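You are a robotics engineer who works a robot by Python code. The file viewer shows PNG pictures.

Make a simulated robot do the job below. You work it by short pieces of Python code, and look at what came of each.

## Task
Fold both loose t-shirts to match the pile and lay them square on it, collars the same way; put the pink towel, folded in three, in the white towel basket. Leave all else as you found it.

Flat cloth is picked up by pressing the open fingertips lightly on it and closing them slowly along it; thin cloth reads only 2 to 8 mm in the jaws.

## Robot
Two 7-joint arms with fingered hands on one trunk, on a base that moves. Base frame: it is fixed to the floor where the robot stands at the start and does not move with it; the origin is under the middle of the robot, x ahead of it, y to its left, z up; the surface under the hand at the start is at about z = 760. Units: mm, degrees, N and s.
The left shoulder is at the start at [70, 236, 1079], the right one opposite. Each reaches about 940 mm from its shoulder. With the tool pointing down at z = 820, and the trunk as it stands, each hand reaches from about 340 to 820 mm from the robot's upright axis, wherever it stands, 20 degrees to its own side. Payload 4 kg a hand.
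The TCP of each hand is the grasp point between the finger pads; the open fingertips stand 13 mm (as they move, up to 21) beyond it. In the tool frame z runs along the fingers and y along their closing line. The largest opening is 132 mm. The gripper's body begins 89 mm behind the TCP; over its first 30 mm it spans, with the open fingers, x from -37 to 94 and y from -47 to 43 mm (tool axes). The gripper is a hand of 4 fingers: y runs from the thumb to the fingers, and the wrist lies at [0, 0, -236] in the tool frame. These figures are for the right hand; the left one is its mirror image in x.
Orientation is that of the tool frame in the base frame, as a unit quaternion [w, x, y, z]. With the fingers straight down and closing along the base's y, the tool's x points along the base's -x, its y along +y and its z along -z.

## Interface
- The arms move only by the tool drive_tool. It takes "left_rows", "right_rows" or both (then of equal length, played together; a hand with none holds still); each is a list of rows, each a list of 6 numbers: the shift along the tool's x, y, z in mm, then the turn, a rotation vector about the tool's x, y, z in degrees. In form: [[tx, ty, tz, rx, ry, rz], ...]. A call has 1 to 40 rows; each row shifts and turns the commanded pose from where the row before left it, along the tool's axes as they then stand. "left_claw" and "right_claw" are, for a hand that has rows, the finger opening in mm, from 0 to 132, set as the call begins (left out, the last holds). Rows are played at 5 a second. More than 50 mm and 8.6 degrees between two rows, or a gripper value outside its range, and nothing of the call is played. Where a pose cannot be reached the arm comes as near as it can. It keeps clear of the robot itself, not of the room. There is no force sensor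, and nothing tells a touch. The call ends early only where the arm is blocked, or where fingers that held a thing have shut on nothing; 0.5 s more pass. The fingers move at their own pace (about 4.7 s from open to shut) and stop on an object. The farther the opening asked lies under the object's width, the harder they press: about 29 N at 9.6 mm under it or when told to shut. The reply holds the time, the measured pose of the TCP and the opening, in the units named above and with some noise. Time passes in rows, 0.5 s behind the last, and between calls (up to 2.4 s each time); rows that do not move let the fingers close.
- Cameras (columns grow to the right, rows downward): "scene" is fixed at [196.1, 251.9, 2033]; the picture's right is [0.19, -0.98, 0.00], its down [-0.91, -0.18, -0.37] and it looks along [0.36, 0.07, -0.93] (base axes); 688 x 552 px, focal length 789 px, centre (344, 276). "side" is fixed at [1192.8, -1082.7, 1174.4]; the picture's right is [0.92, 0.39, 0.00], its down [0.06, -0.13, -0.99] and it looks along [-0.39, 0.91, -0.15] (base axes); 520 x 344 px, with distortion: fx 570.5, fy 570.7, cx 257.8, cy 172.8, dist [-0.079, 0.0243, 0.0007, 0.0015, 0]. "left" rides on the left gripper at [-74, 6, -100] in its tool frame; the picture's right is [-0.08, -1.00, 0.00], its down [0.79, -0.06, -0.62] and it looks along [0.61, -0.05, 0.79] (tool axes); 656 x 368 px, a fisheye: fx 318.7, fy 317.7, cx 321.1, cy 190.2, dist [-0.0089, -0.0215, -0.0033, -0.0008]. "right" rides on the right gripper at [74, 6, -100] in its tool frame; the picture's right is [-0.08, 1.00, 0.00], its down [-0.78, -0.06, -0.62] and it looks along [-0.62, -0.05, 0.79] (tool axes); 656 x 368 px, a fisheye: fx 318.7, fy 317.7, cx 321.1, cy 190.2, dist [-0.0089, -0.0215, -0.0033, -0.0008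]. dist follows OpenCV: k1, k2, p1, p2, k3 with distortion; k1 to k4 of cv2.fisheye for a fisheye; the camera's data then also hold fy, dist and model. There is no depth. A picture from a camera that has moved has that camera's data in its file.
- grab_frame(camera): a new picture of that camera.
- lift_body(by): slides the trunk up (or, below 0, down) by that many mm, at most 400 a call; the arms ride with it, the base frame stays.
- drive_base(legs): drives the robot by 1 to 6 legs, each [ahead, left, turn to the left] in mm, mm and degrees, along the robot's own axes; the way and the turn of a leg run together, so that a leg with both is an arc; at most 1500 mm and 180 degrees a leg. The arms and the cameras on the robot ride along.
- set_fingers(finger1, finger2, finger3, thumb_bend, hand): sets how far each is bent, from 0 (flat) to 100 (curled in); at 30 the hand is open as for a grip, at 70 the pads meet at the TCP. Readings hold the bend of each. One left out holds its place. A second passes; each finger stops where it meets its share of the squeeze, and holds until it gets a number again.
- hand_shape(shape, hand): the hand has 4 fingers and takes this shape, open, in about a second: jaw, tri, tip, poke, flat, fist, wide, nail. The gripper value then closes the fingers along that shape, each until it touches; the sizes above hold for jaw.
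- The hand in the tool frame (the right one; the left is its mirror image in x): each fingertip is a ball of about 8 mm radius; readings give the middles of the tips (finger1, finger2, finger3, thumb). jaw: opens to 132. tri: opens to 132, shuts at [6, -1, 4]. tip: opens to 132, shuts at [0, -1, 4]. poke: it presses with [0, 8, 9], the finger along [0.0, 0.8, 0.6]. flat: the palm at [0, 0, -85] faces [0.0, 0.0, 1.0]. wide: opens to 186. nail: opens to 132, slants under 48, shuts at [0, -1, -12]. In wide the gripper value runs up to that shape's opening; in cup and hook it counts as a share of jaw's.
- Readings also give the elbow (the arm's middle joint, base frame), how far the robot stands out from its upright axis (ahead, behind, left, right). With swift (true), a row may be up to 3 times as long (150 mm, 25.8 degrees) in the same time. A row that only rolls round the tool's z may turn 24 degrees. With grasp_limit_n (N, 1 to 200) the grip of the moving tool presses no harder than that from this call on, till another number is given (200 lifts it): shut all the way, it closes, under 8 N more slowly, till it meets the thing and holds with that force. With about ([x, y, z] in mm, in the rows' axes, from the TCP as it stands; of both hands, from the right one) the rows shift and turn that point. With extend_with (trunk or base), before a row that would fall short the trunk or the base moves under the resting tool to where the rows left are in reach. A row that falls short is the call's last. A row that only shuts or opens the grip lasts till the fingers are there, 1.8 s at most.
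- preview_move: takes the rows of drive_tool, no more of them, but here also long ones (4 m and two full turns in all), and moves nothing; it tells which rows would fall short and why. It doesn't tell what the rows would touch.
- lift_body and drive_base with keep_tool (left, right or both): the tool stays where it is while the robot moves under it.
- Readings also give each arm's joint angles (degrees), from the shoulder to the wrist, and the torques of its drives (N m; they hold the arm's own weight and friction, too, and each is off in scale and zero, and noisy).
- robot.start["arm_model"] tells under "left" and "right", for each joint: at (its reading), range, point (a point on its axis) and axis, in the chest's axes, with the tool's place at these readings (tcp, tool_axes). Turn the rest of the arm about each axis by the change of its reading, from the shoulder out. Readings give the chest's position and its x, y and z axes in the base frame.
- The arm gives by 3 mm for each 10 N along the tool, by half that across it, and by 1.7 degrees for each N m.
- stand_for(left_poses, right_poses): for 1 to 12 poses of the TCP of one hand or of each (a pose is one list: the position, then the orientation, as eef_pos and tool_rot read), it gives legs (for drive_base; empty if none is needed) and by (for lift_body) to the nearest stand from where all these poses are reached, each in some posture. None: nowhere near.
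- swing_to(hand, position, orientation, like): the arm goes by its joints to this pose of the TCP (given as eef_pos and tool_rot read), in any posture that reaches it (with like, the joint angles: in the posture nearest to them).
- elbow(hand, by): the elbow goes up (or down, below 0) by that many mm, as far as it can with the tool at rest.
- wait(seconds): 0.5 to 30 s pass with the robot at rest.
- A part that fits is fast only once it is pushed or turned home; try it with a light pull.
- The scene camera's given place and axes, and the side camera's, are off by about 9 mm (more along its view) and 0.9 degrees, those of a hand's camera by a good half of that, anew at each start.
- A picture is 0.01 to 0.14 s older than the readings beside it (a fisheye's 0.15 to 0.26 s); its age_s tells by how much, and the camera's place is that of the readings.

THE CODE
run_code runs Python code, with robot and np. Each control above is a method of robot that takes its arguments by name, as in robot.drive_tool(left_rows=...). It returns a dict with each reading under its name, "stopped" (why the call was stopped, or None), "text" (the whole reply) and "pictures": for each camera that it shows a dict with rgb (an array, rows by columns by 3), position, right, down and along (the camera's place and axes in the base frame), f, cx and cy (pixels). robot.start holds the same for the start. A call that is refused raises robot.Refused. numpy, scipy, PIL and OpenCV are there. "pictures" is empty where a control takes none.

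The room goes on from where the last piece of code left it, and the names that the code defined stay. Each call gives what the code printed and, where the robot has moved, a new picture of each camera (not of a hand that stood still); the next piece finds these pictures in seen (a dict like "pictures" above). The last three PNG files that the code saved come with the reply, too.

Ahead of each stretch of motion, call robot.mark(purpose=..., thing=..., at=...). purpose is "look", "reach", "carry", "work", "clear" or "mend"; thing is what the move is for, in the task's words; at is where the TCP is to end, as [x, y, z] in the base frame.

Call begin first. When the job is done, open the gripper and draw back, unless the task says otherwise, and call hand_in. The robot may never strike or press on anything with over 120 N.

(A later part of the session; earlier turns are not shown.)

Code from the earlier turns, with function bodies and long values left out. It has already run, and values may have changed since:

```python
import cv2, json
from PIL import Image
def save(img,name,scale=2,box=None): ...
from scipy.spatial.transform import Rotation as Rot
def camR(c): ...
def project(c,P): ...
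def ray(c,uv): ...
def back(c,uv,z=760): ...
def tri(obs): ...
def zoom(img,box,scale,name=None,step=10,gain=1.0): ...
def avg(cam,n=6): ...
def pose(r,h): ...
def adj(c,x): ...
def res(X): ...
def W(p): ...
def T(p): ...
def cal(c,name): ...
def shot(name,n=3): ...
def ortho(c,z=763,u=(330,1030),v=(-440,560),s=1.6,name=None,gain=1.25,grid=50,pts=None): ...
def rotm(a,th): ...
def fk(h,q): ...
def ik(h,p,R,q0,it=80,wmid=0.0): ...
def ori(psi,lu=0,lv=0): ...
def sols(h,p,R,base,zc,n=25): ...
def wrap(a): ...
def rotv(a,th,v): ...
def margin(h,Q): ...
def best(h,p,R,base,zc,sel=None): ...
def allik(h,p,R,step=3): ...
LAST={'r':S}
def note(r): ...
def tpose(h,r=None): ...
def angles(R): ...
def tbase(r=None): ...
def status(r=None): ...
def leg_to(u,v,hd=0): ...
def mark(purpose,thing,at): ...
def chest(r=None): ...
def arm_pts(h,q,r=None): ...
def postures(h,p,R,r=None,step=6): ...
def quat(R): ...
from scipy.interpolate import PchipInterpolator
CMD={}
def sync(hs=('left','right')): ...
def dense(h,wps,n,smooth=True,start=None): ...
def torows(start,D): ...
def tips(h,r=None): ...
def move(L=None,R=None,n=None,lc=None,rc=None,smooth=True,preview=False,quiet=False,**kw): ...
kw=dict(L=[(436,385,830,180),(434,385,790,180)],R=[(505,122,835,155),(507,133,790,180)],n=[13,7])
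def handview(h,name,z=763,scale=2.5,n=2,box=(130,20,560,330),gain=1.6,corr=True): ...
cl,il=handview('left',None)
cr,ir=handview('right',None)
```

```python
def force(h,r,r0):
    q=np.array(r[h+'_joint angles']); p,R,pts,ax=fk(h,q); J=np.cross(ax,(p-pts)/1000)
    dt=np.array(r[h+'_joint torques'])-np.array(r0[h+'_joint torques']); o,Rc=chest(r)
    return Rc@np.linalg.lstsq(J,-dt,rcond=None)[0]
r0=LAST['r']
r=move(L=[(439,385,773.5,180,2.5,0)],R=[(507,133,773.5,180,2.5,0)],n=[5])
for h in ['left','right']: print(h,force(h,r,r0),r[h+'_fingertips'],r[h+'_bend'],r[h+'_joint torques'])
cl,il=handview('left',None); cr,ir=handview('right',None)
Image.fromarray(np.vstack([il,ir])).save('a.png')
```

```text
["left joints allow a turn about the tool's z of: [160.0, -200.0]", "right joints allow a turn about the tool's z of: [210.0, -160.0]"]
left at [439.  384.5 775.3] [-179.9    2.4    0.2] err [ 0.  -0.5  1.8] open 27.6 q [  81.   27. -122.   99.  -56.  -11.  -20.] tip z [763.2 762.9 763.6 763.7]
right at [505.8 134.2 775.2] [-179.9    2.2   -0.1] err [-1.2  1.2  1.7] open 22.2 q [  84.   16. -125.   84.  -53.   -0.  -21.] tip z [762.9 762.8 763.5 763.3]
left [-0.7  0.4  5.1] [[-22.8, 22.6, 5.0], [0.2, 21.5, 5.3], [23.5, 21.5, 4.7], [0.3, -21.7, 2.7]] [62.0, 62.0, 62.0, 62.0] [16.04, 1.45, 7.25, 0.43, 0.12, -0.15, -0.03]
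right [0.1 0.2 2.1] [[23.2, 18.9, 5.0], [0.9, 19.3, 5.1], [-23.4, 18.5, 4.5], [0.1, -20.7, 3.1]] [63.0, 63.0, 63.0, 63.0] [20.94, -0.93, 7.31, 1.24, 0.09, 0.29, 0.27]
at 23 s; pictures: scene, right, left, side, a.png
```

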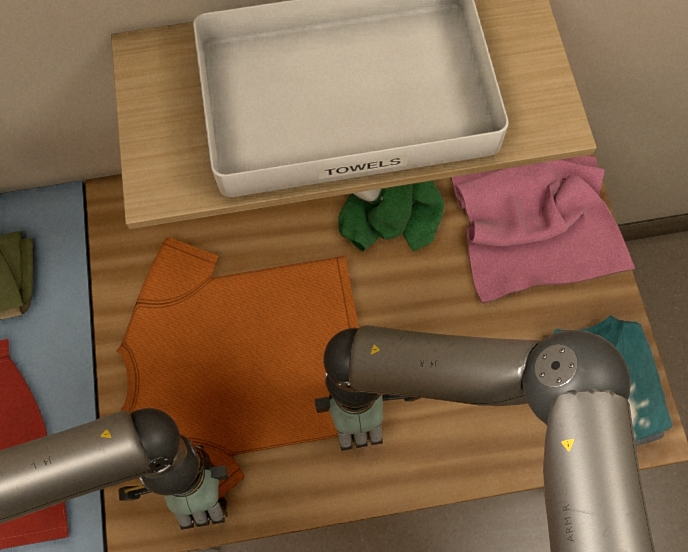

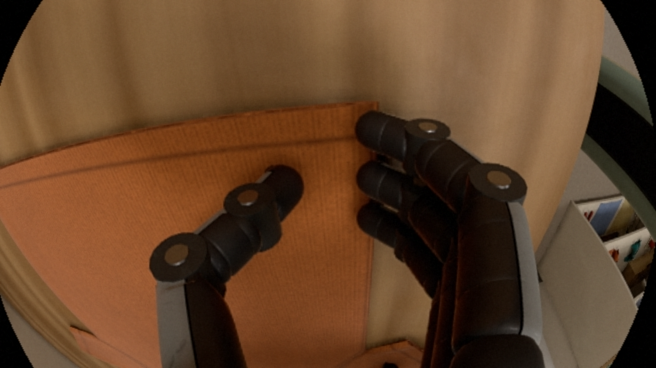

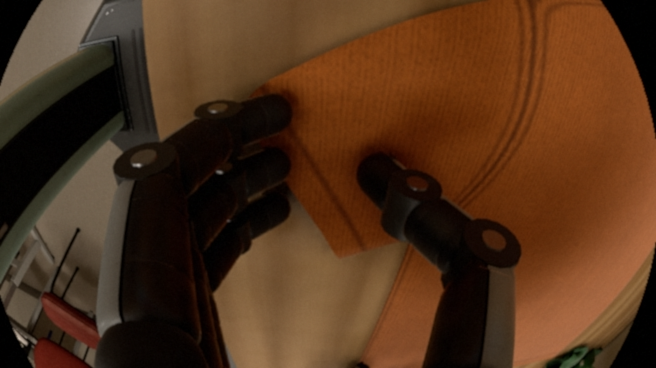

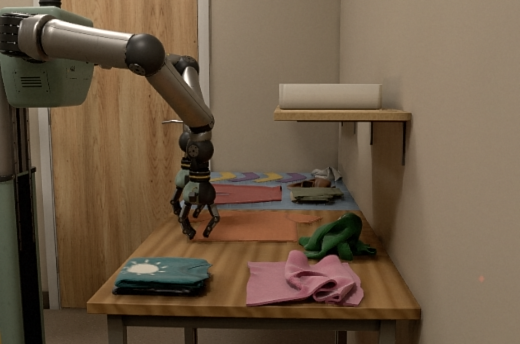

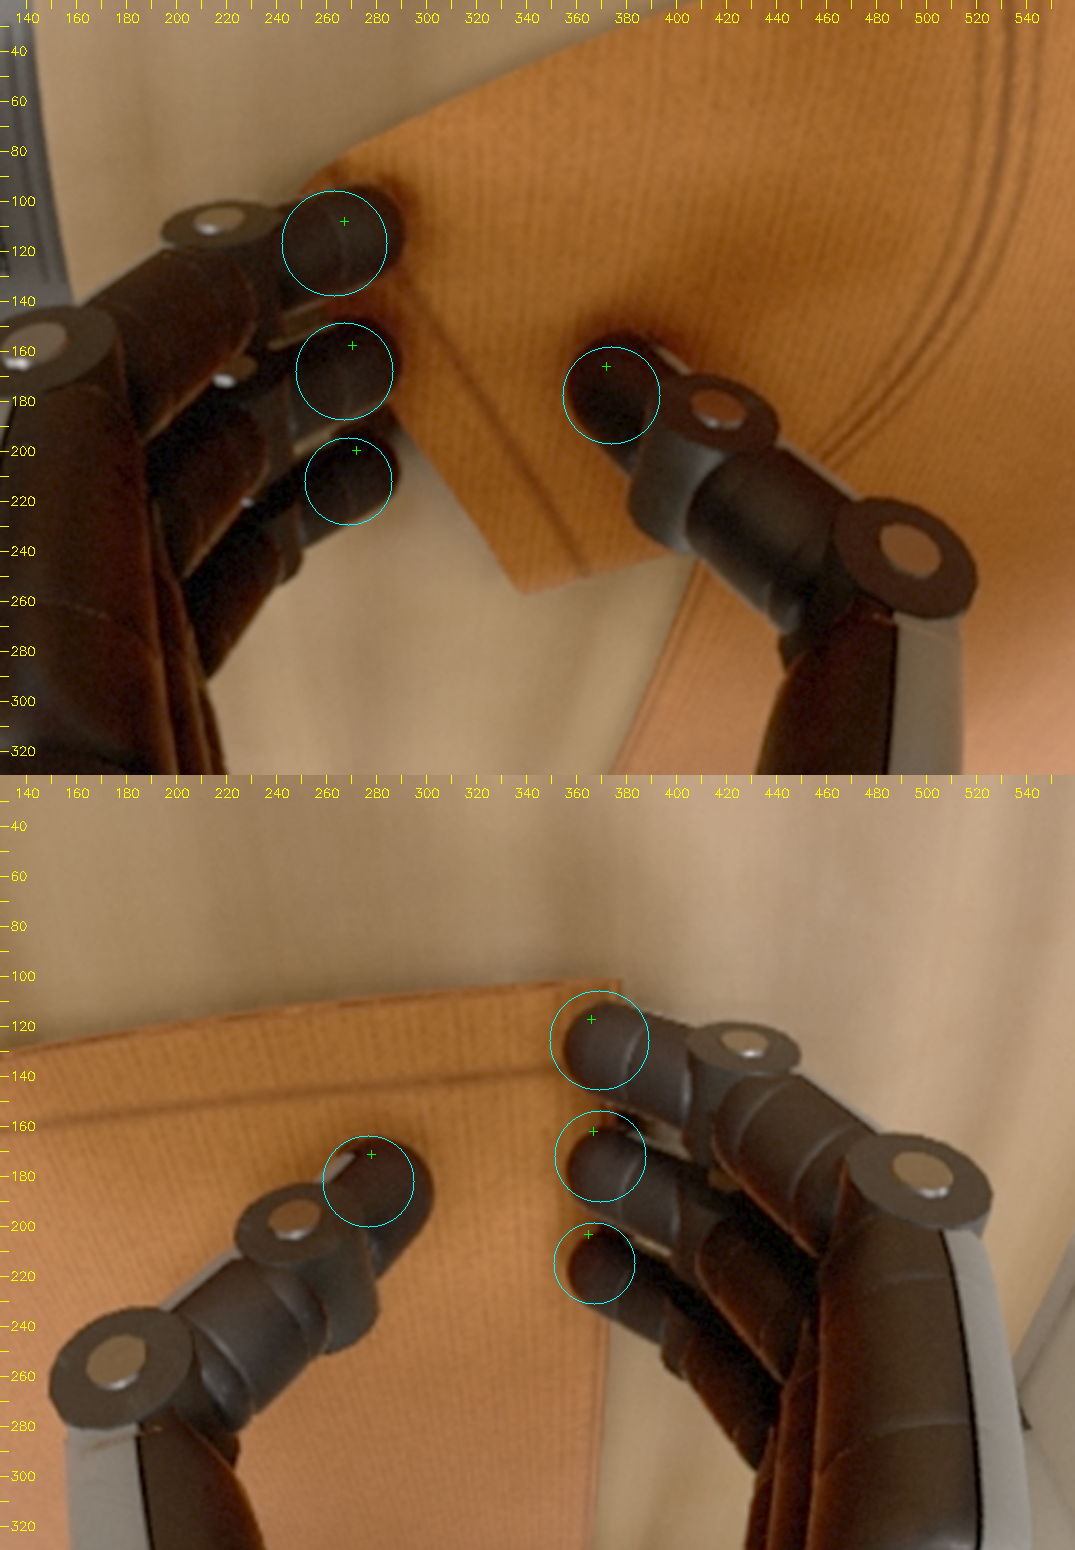

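```python
r=move(L=[(439,385,772.5,180,2.5,0)],R=[(507,133,769,180,2.5,0)],n=[3])
for h in ['left','right']: print(h,force(h,r,r0),r[h+'_fingertips'],r[h+'_bend'],r[h+'_joint torques'])
```

```text
["left joints allow a turn about the tool's z of: [160.0, -200.0]", "right joints allow a turn about the tool's z of: [210.0, -160.0]"]
left at [438.2 384.9 775.5] [-179.9    2.2    0.3] err [-0.8 -0.1  3. ] open 27.2 q [  81.   27. -122.   99.  -56.  -11.  -20.] tip z [763.3 763.  763.7 763.2]
right at [507.3 134.2 774.4] [180.    2.    0.1] err [0.3 1.2 5.4] open 22.0 q [  83.   15. -125.   83.  -53.   -0.  -22.] tip z [762.1 762.  762.5 762.9]
left [-1.2  0.4  9.4] [[-22.8, 22.6, 5.0], [0.2, 21.5, 5.3], [23.5, 21.5, 4.7], [0.4, -23.5, 3.4]] [62.0, 62.0, 62.0, 62.0] [14.79, 1.44, 6.33, -0.04, 0.1, -0.35, -0.04]
right [ 0.6 -0.2 10.6] [[23.2, 18.9, 5.0], [0.9, 19.3, 5.1], [-23.4, 18.5, 4.5], [0.2, -18.6, 2.9]] [63.0, 63.0, 63.0, 63.0] [17.13, -1.35, 5.22, 1.49, 0.12, 0.41, 0.28]
at 24 s; pictures: scene, side
```

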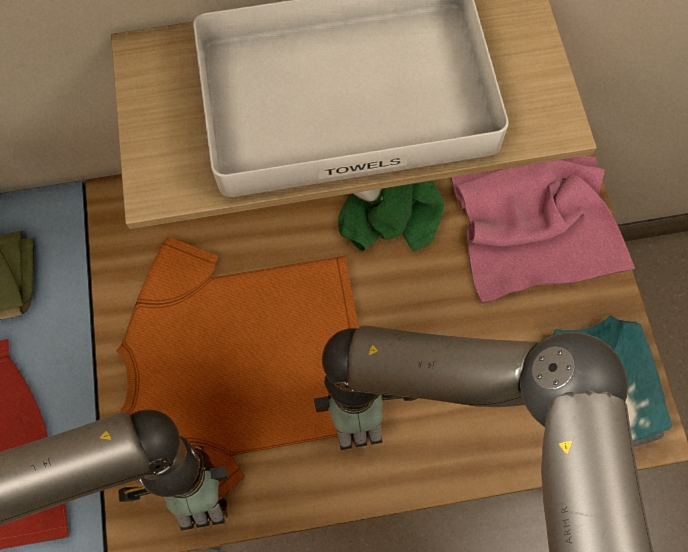

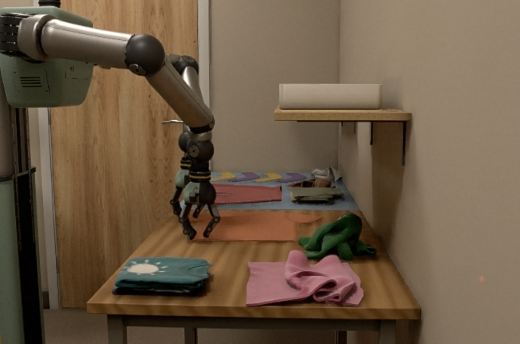

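```python
def hv(name='a.png',hs=('left','right'),box=(150,40,530,320),scale=2.6,gain=1.7):
    ims=[zoom(avg(h,2)['rgb'],box,scale,gain=gain) for h in hs]
    Image.fromarray(np.hstack(ims)).save(name)
mark('work','orange t-shirt, pinch near side',(507,133,772))
r=move(n=[7],lc=0,rc=0)
for h in ['left','right']: print(h,force(h,r,r0),r[h+'_fingertips'],r[h+'_bend'])
hv()
```

```text
["left joints allow a turn about the tool's z of: [160.0, -200.0]", "right joints allow a turn about the tool's z of: [210.0, -160.0]"]
left at [440.9 384.1 777.4] [-179.9    2.4    0.2] err [ 1.9 -0.9  4.9] open 0.0 q [  81.   27. -121.   99.  -56.  -11.  -20.] tip z [770.2 762.1 770.3 769.3]
right at [507.8 134.9 773.6] [-179.9    2.3   -0.1] err [0.8 1.9 4.6] open 2.1 q [  83.   15. -125.   82.  -53.    0.  -22.] tip z [767.1 760.8 766.3 763.9]
left [ 1.9  0.4 12.8] [[-23.5, -14.2, -1.5], [1.0, 10.5, 7.8], [22.7, -14.1, -1.4], [0.3, 3.3, 0.2]] [79.0, 67.0, 80.0, 88.0]
right [1.6 0.4 8. ] [[22.6, -10.7, -2.0], [0.0, 3.8, 5.0], [-22.9, -10.2, -1.1], [-0.3, -11.8, 1.2]] [79.0, 71.0, 78.0, 67.0]
at 28 s; pictures: scene, right, left, side, a.png
```

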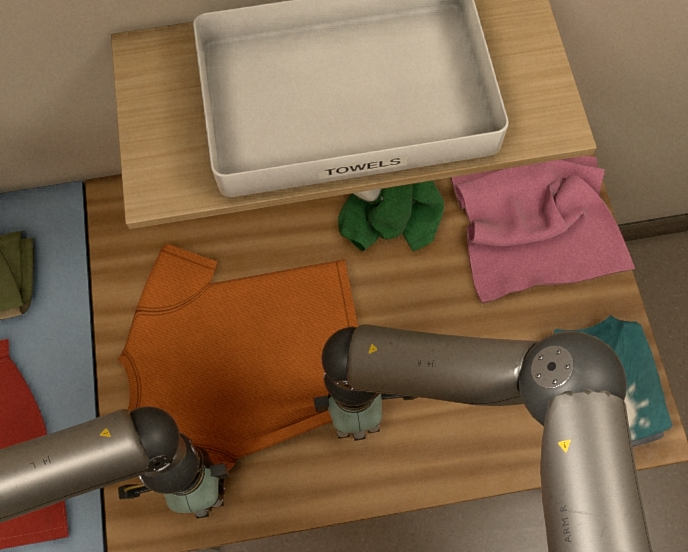

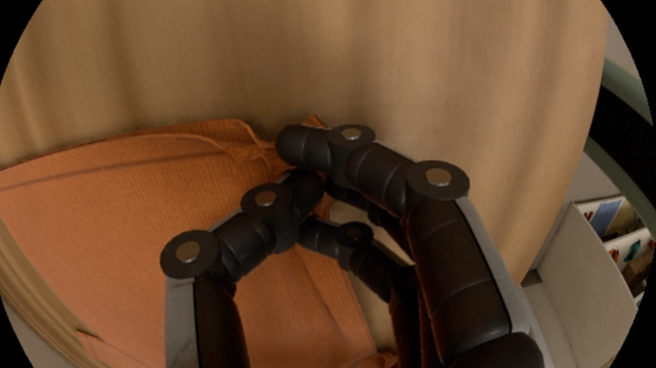

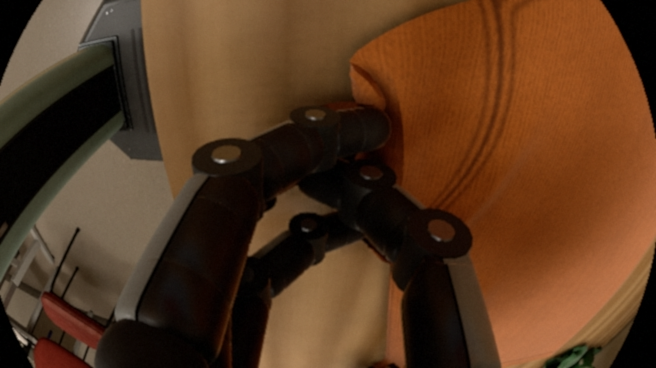

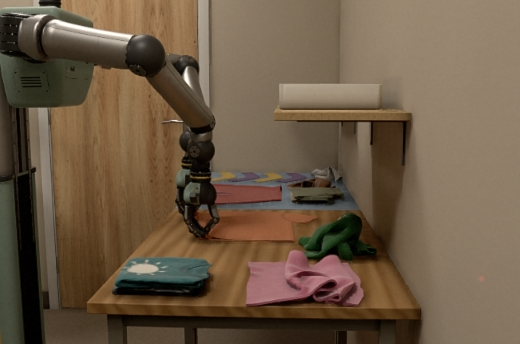

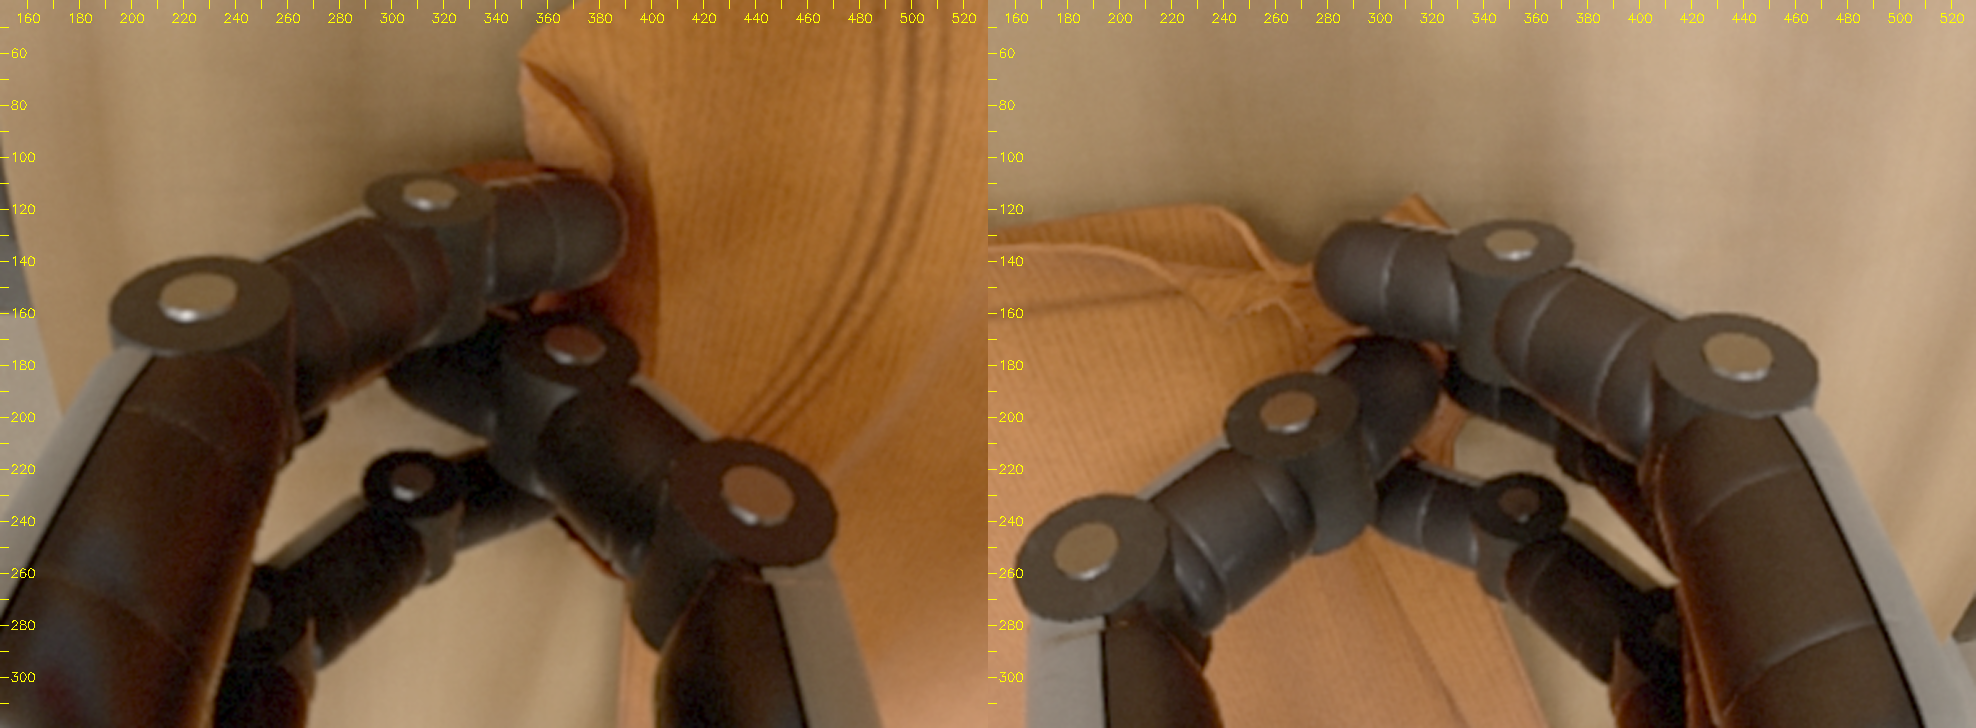

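```python
mark('work','orange t-shirt, draw it out from under the shelf',(490,133,800))
r=move(L=[(434,385,790,180,2,0),(422,385,802,180,0,0)],R=[(502,133,788,180,2,0),(490,133,800,180,0,0)],n=[3,3])
for h in ['left','right']: print(h,force(h,r,r0),r[h+'_fingertips'],r[h+'_bend'])
hv()
zoom(avg('side',3)['rgb'],(140,190,340,270),8,'b.png',gain=1.6)
```

```text
["left joints allow a turn about the tool's z of: [160.0, -190.0]", "right joints allow a turn about the tool's z of: [200.0, -160.0]"]
left at [422.3 385.2 802.6] [-179.8    0.1    0.1] err [0.3 0.2 0.6] open 0.0 q [  84.   29. -122.  108.  -58.  -15.  -14.] tip z [789.6 787.3 790.3 790.4]
right at [489.7 133.6 801.2] [-179.9    0.    -0. ] err [-0.3  0.6  1.2] open 0.0 q [  86.   19. -124.   93.  -55.   -5.  -17.] tip z [795.1 782.6 794.9 794.3]
left [-0.   1.6  3.2] [[-22.7, 3.6, 5.0], [-1.2, 7.9, 7.3], [23.3, 4.7, 4.3], [-0.3, -7.9, 4.2]] [72.0, 69.0, 72.0, 74.0]
right [-0.2 -0.8  1.8] [[23.2, -15.1, -1.9], [-0.2, 11.8, 10.6], [-22.8, -13.1, -1.7], [-0.1, 0.2, -1.1]] [80.0, 66.0, 80.0, 79.0]
at 30 s; pictures: scene, right, left, side, a.png, b.png
```

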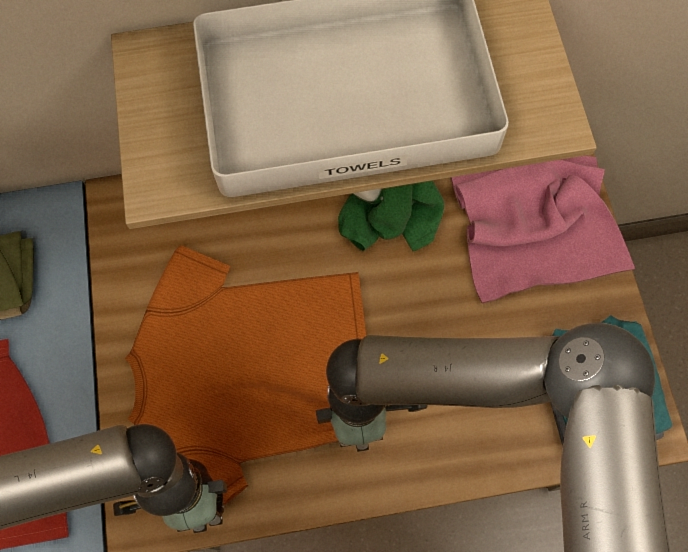

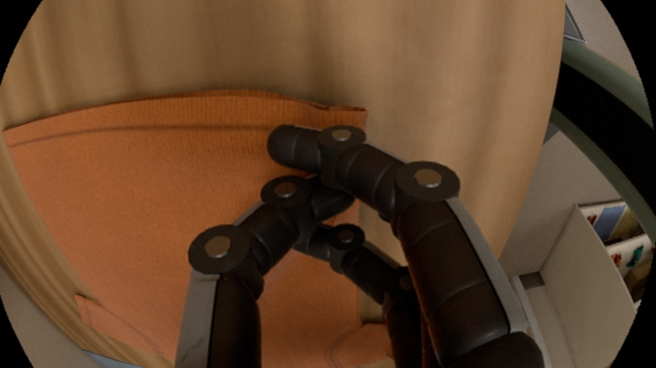

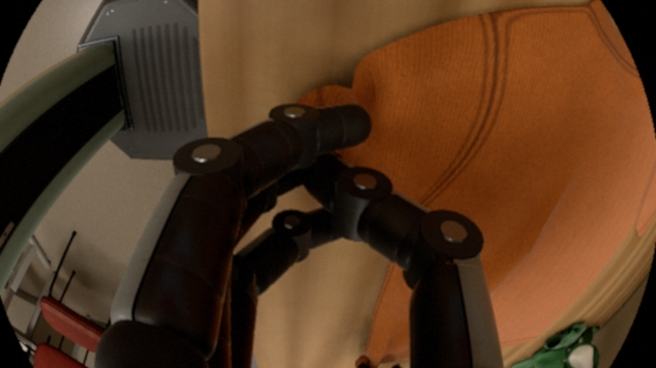

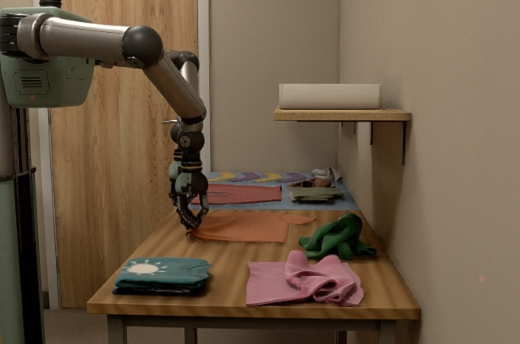

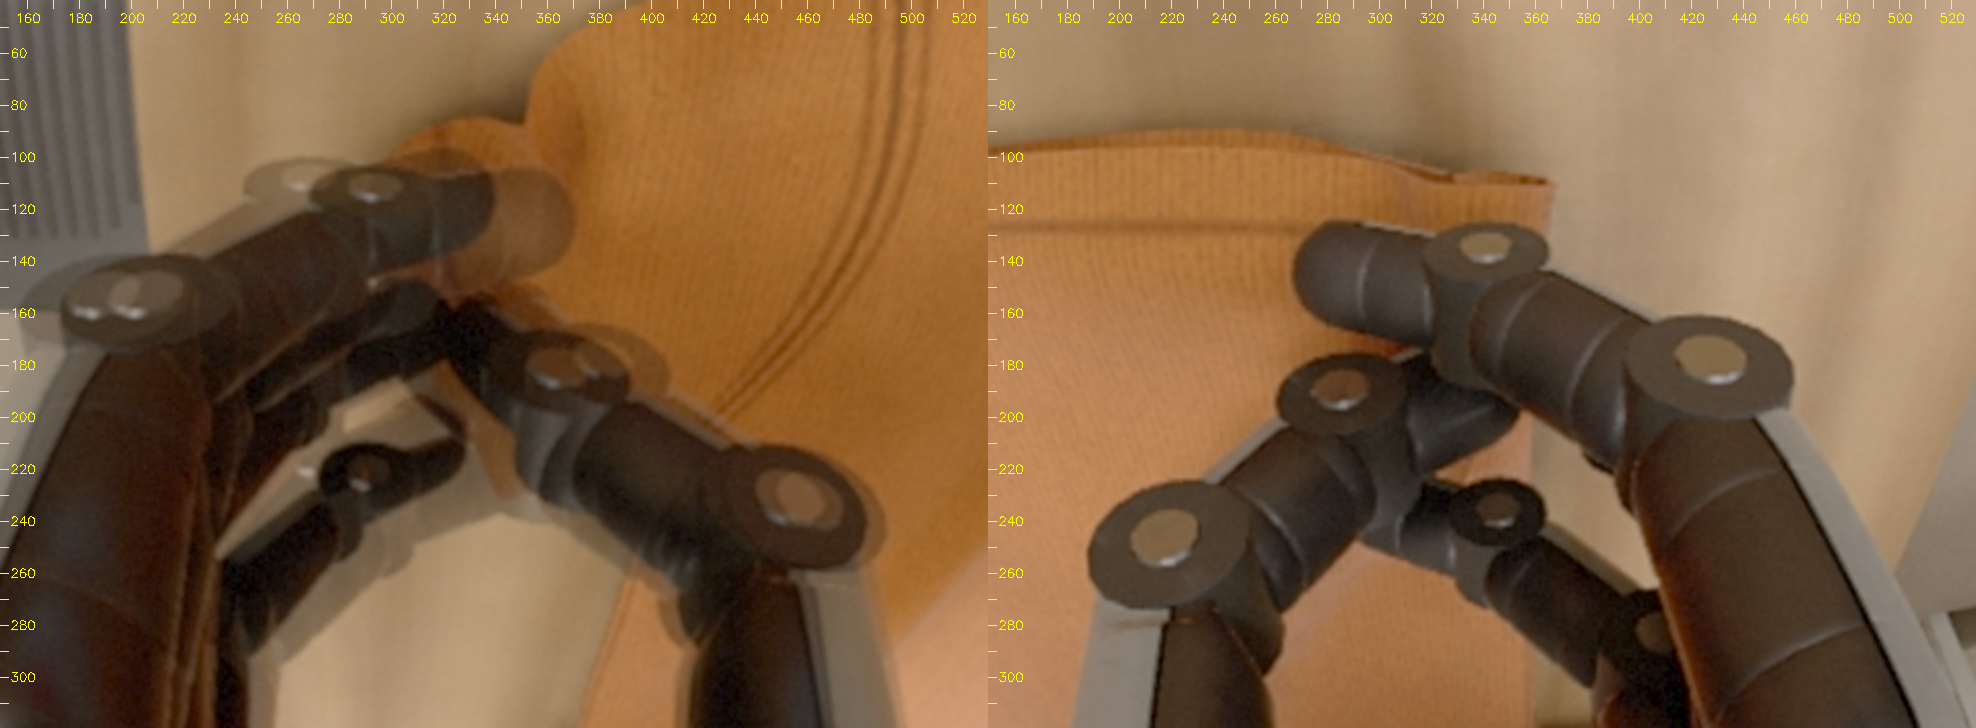

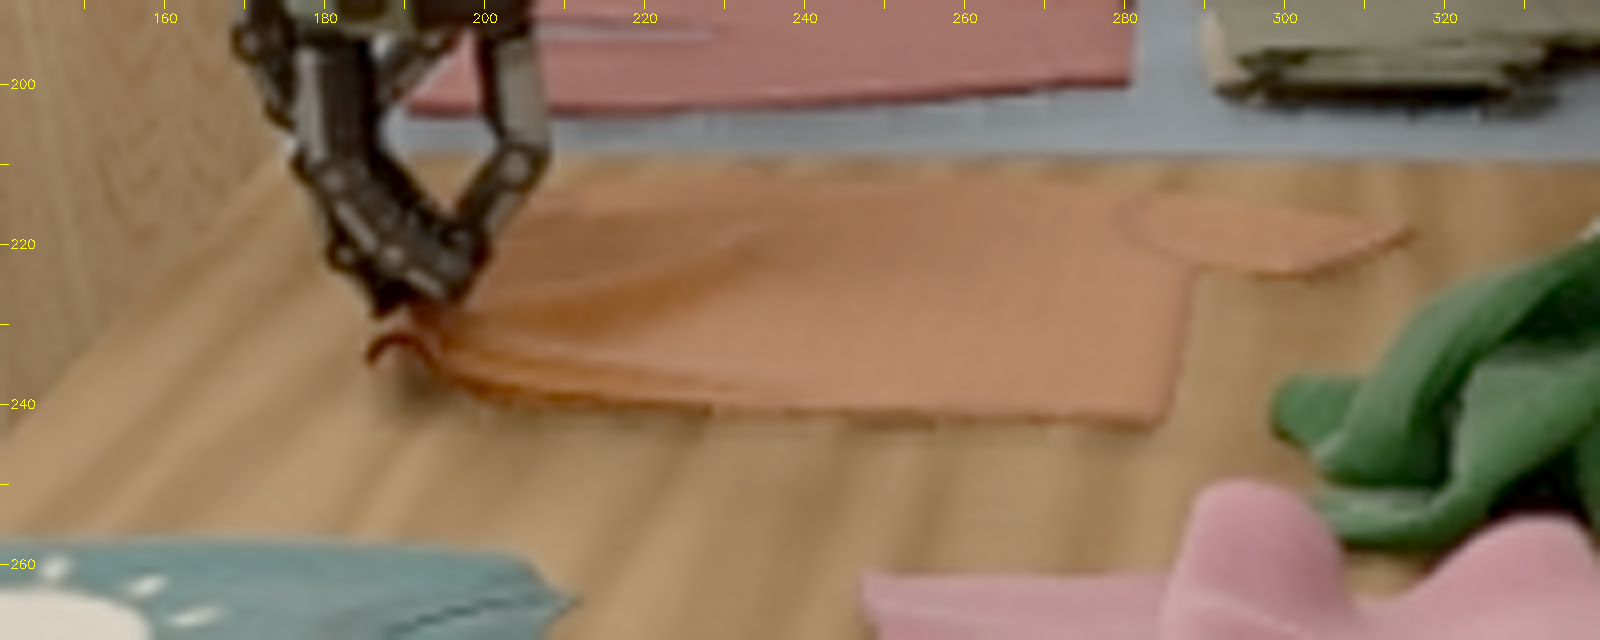

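```python
ims=[]
for i in range(3):
    g=robot.grab_frame(camera='left'); ims.append(zoom(g['pictures']['left']['rgb'],(200,50,460,300),2.5,gain=1.9))
    print({k:g[k] for k in g if k in ('t','left_opening','left_bend','left_fingertips','right_opening','right_bend','right_fingertips')})
Image.fromarray(np.hstack(ims)).save('a.png')
ortho(shot('scene',2),z=763,u=(340,920),v=(40,560),s=1.8,name='c.png')
```

```text
{}
{}
{}
at 30 s; pictures: a.png, c.png
```

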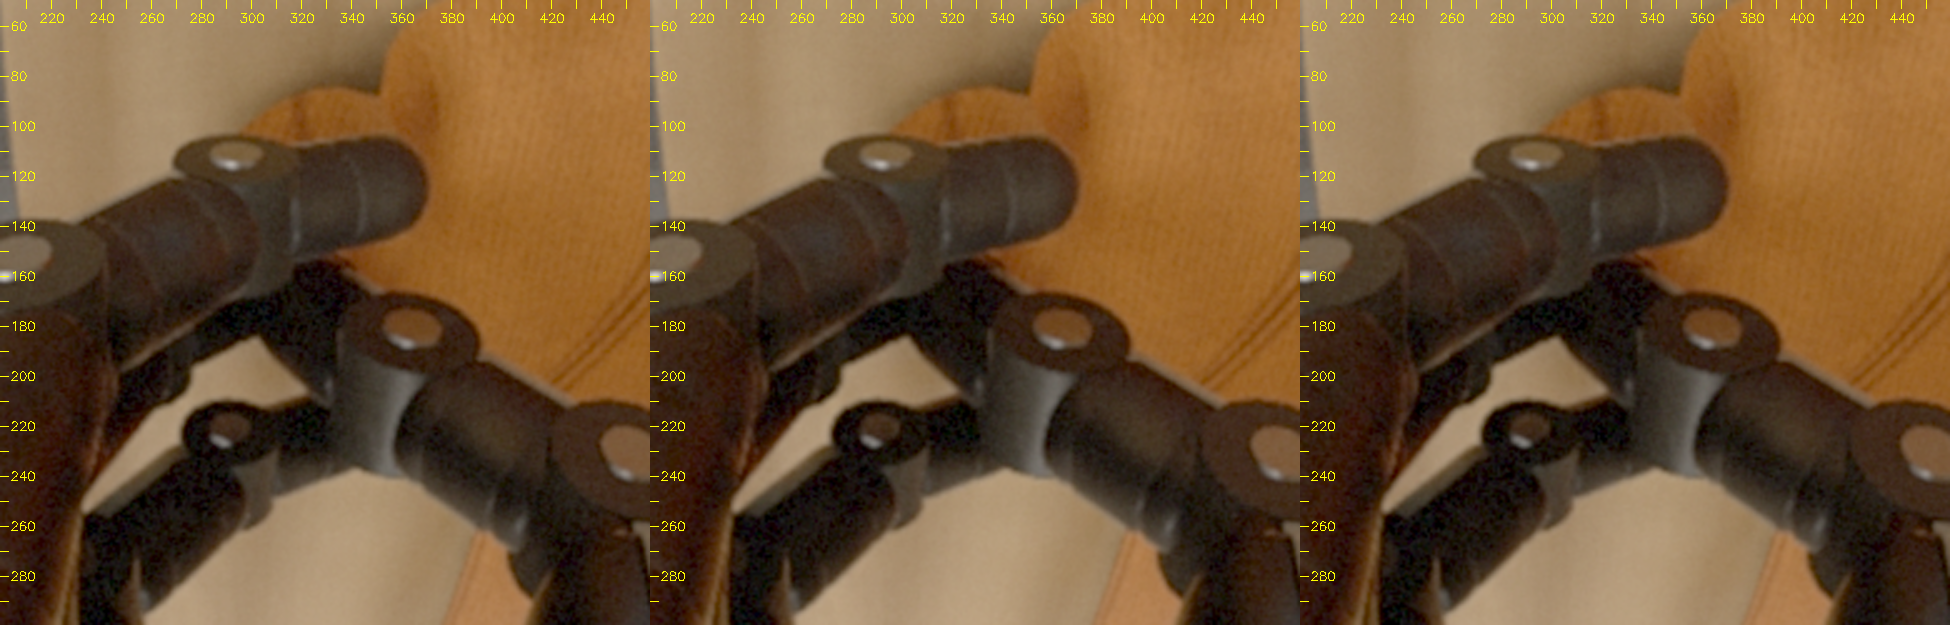

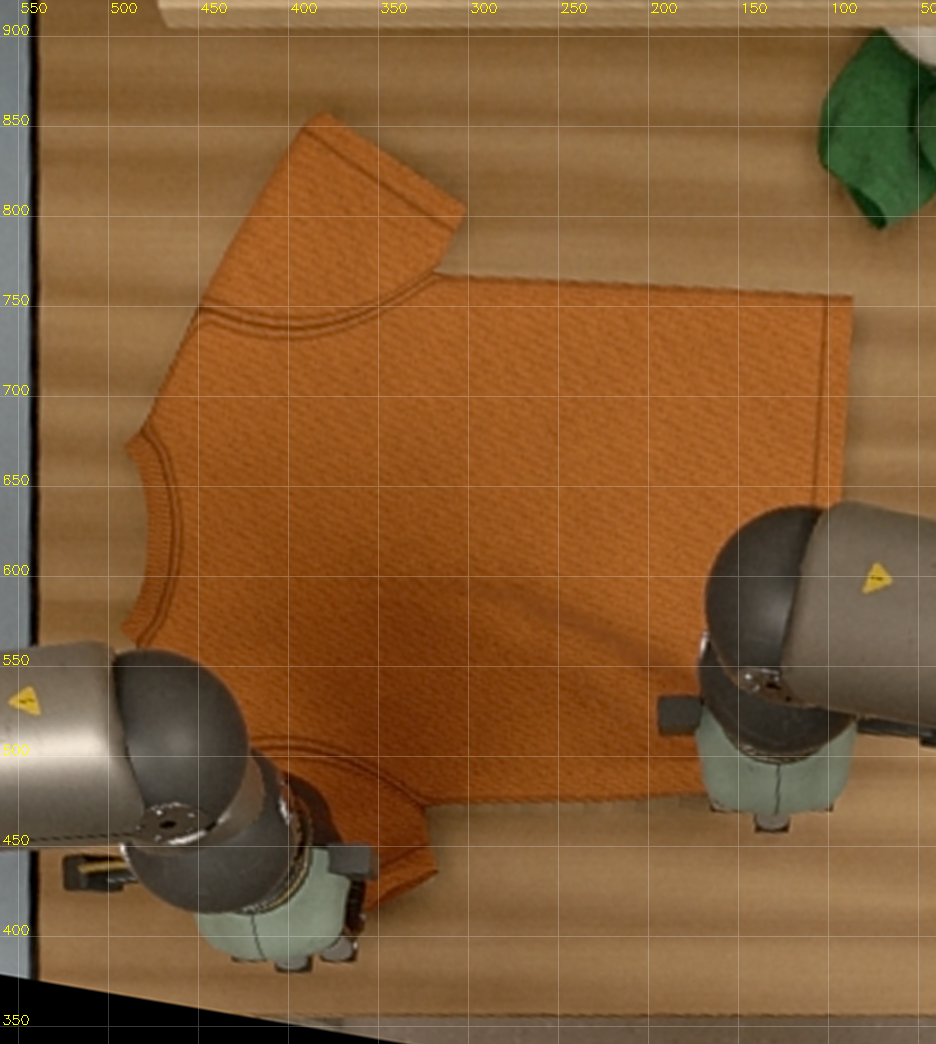

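```python
r=move(L=[(362,385,806,180,0,0)],R=[(436,133,798,180,0,0)],n=[6])
for h in ['left','right']: print(h,r[h+'_fingertips'],r[h+'_bend'])
def hv(name='a.png',hs=('left','right'),box=(150,40,530,320),scale=2.6,gain=1.7):
    ims=[zoom(avg(h,1)['rgb'],box,scale,gain=gain) for h in hs]
    Image.fromarray(np.hstack(ims)).save(name)
zoom(avg('side',2)['rgb'],(110,180,310,270),8,'b.png',gain=1.6)
ortho(shot('scene',1),z=763,u=(300,900),v=(20,560),s=1.6,name='c.png')
```

```text
["left joints allow a turn about the tool's z of: [170.0, -180.0]", "right joints allow a turn about the tool's z of: [190.0, -170.0]"]
left at [362.1 384.7 806.7] [-179.9    0.1    0.1] err [ 0.1 -0.3  0.7] open 0.0 q [  82.   31. -123.  118.  -59.  -22.   -7.] tip z [795.2 791.4 794.6 797. ]
right at [435.  133.7 799.5] [-179.9    0.    -0. ] err [-1.   0.7  1.5] open 0.0 q [  85.   21. -124.  103.  -56.  -12.  -11.] tip z [793.4 781.2 793.2 792.8]
left [[-23.5, 1.9, 3.5], [-1.2, 7.9, 7.3], [22.6, 1.5, 4.1], [-0.4, -5.8, 1.7]] [72.0, 69.0, 72.0, 72.0]
right [[23.2, -15.1, -1.9], [-0.2, 14.0, 10.3], [-22.8, -13.1, -1.7], [-0.1, 2.4, -1.3]] [80.0, 64.0, 80.0, 85.0]
at 32 s; pictures: scene, right, left, side, b.png, c.png
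```

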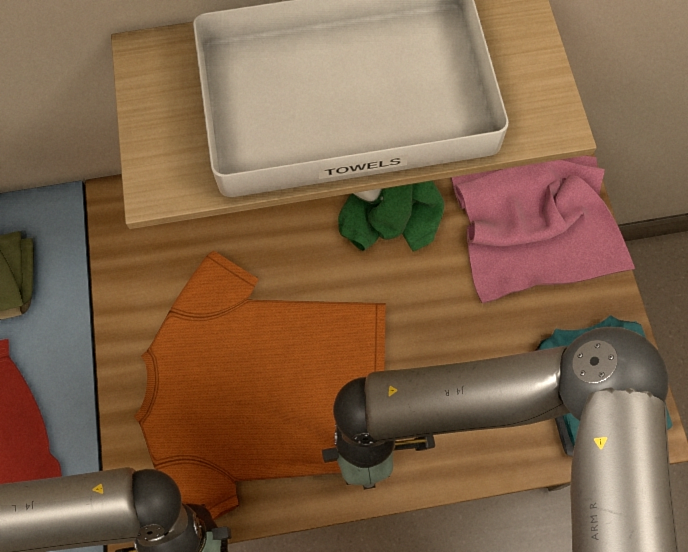

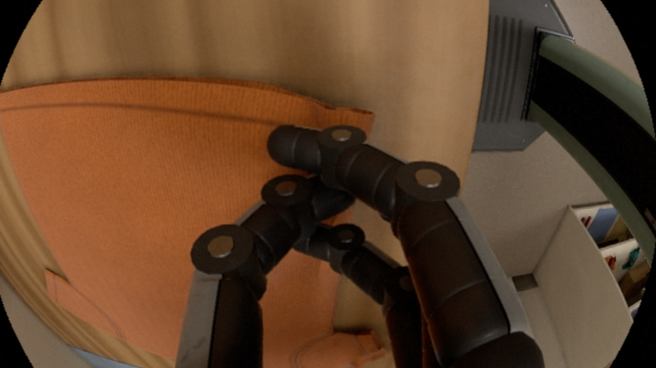

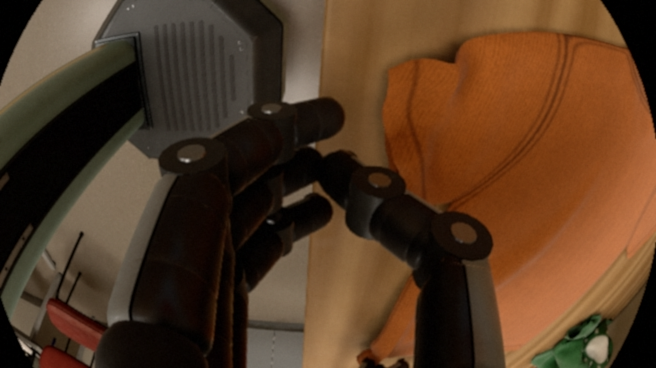

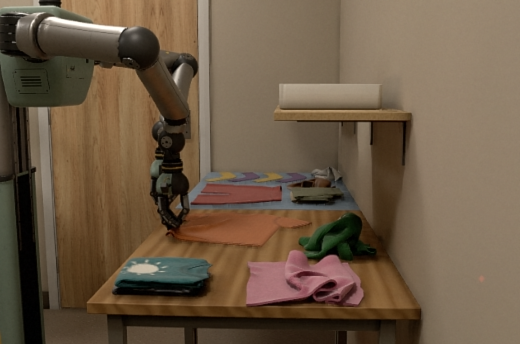

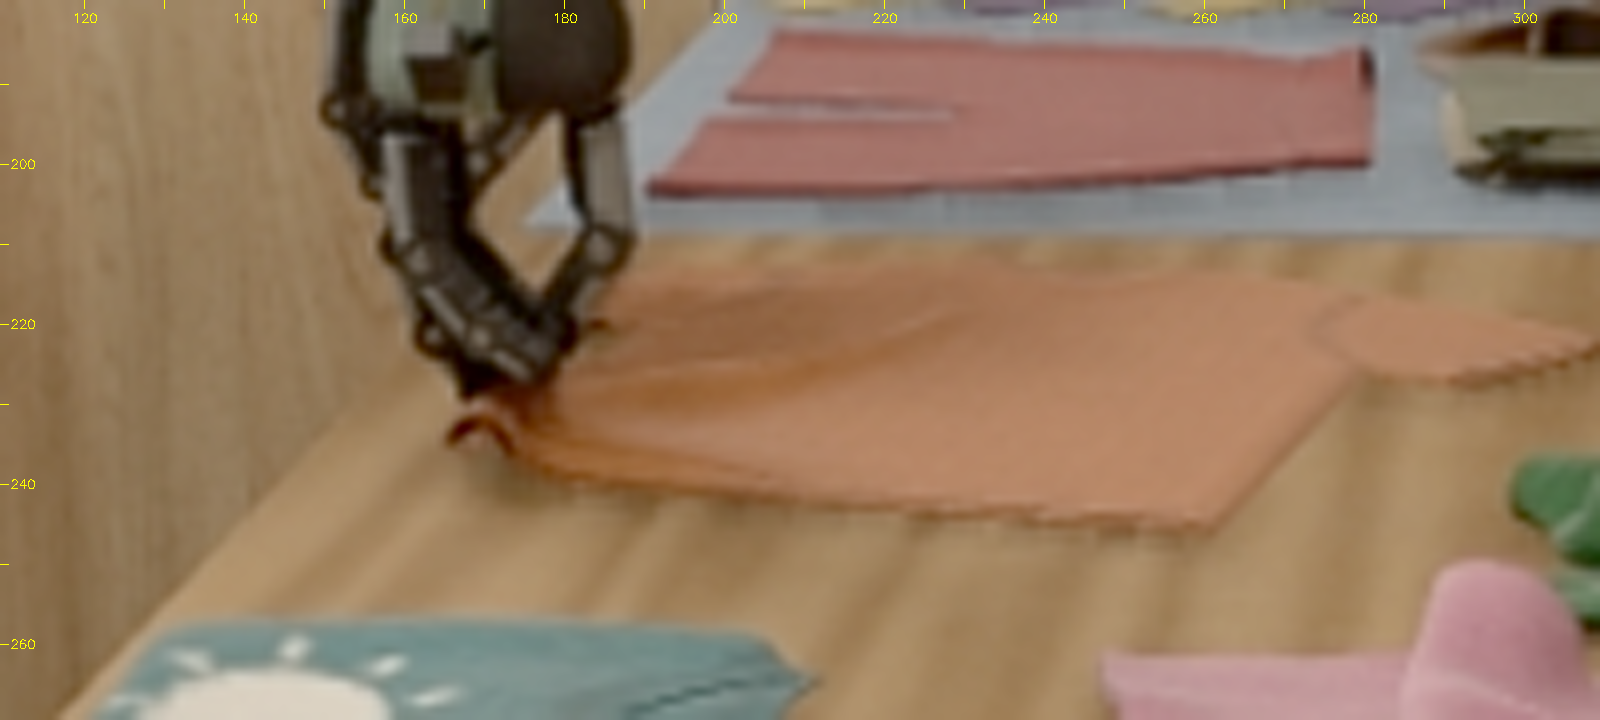

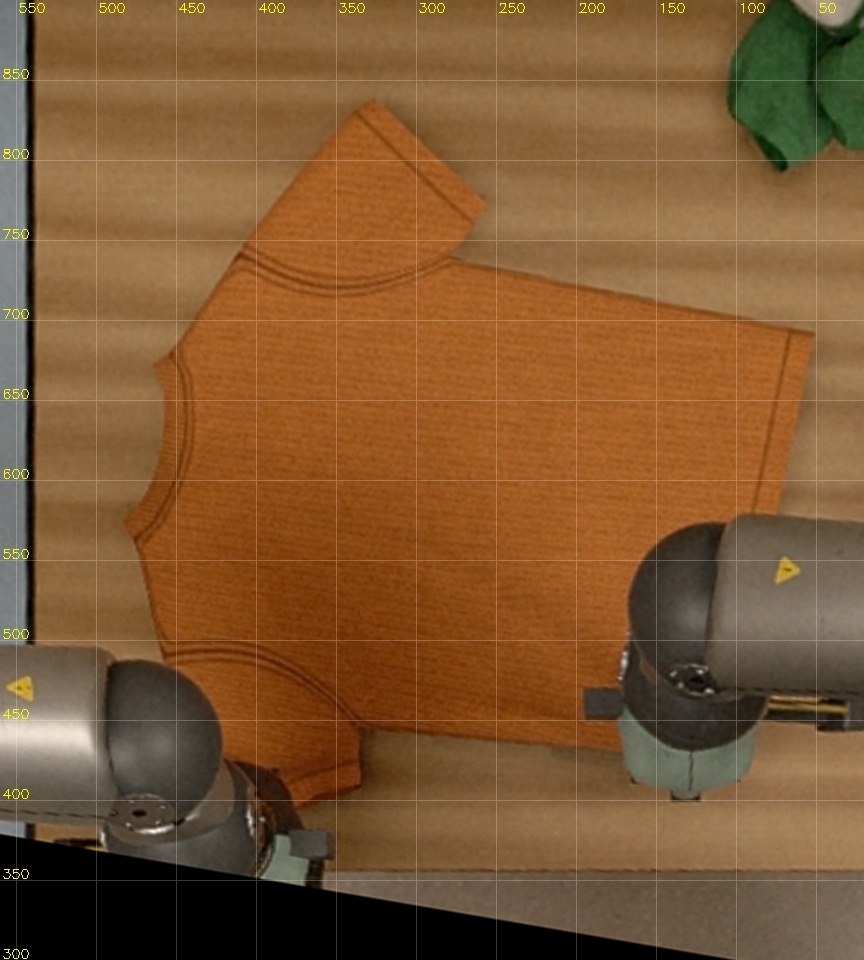

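```python
cl=shot('left',2)
ortho(cl,z=764,u=(340,600),v=(250,520),s=4,name='a.png',gain=1.7,grid=20)
zoom(cl['rgb'],(330,0,656,300),4,'b.png',gain=1.8)
```

```text
at 32 s; pictures: a.png, b.png
```

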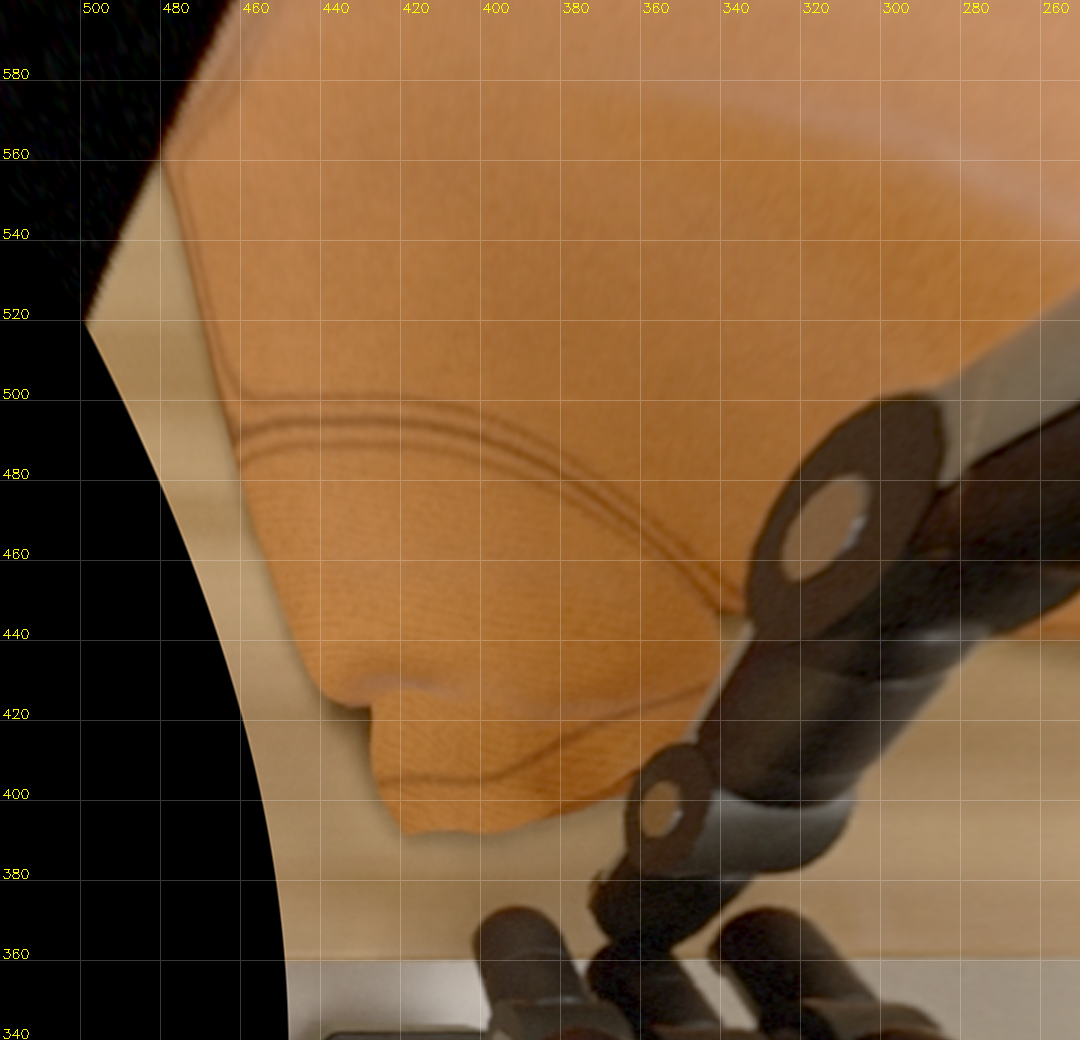

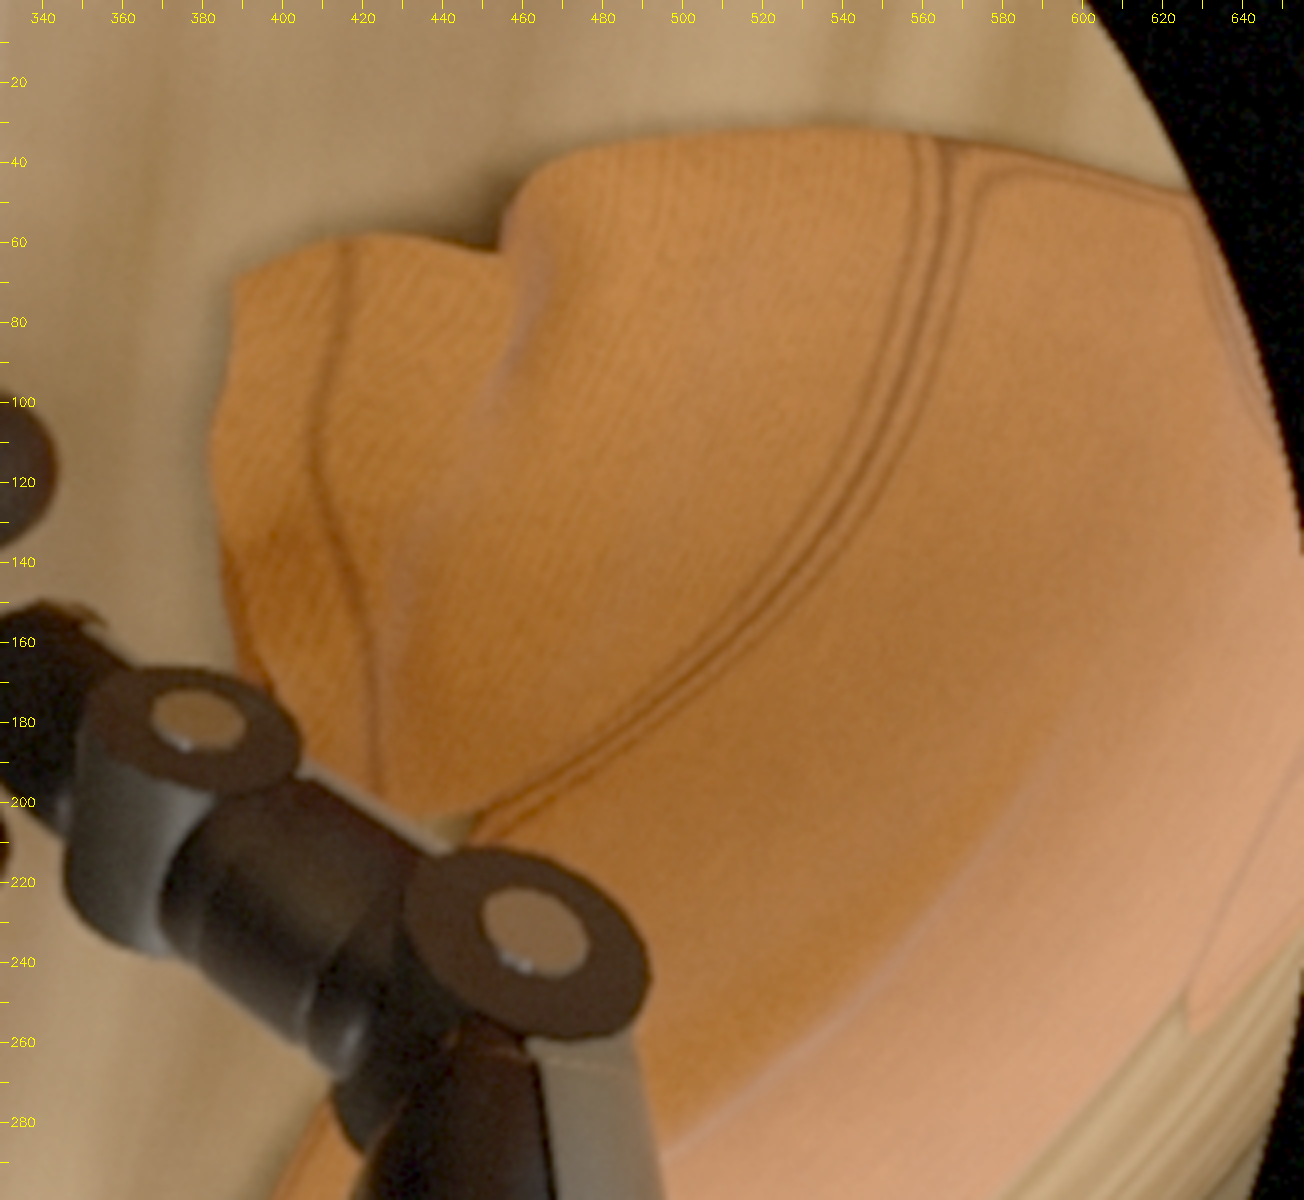

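```python
mark('mend','orange t-shirt, pinch the near sleeve again',(426,396,773))
r=move(L=[(410,393,803,183,1,0),(426,396,785,186,2.5,0)],n=[5,3],lc=36)
r0=LAST['r']
r=move(L=[(426,396,773,186,2.5,0)],n=[3])
print(force('left',r,r0),r['left_fingertips'],r['left_bend'])
hv(hs=('left',),scale=3)
```

```text
["left joints allow a turn about the tool's z of: [170.0, -190.0]"]
left at [426.1 395.5 785.5] [-173.9    2.7    0.1] err [ 0.1 -0.5  0.5] open 36.3 q [  82.   30. -122.  103.  -57.  -12.  -13.] tip z [773.4 773.3 773.8 773.6]
["left joints allow a turn about the tool's z of: [170.0, -200.0]"]
left at [426.2 395.4 775.3] [-173.8    2.4   -0. ] err [ 0.2 -0.6  2.3] open 36.5 q [  81.   29. -122.  102.  -56.  -13.  -14.] tip z [763.1 763.  763.4 763.6]
[ 1.7 -0.2  2.9] [[-23.5, 25.9, 5.4], [-0.1, 25.7, 5.4], [23.5, 26.3, 4.9], [-0.3, -26.8, 2.6]] [59.0, 59.0, 59.0, 59.0]
at 35 s; pictures: scene, left, side, a.png
```

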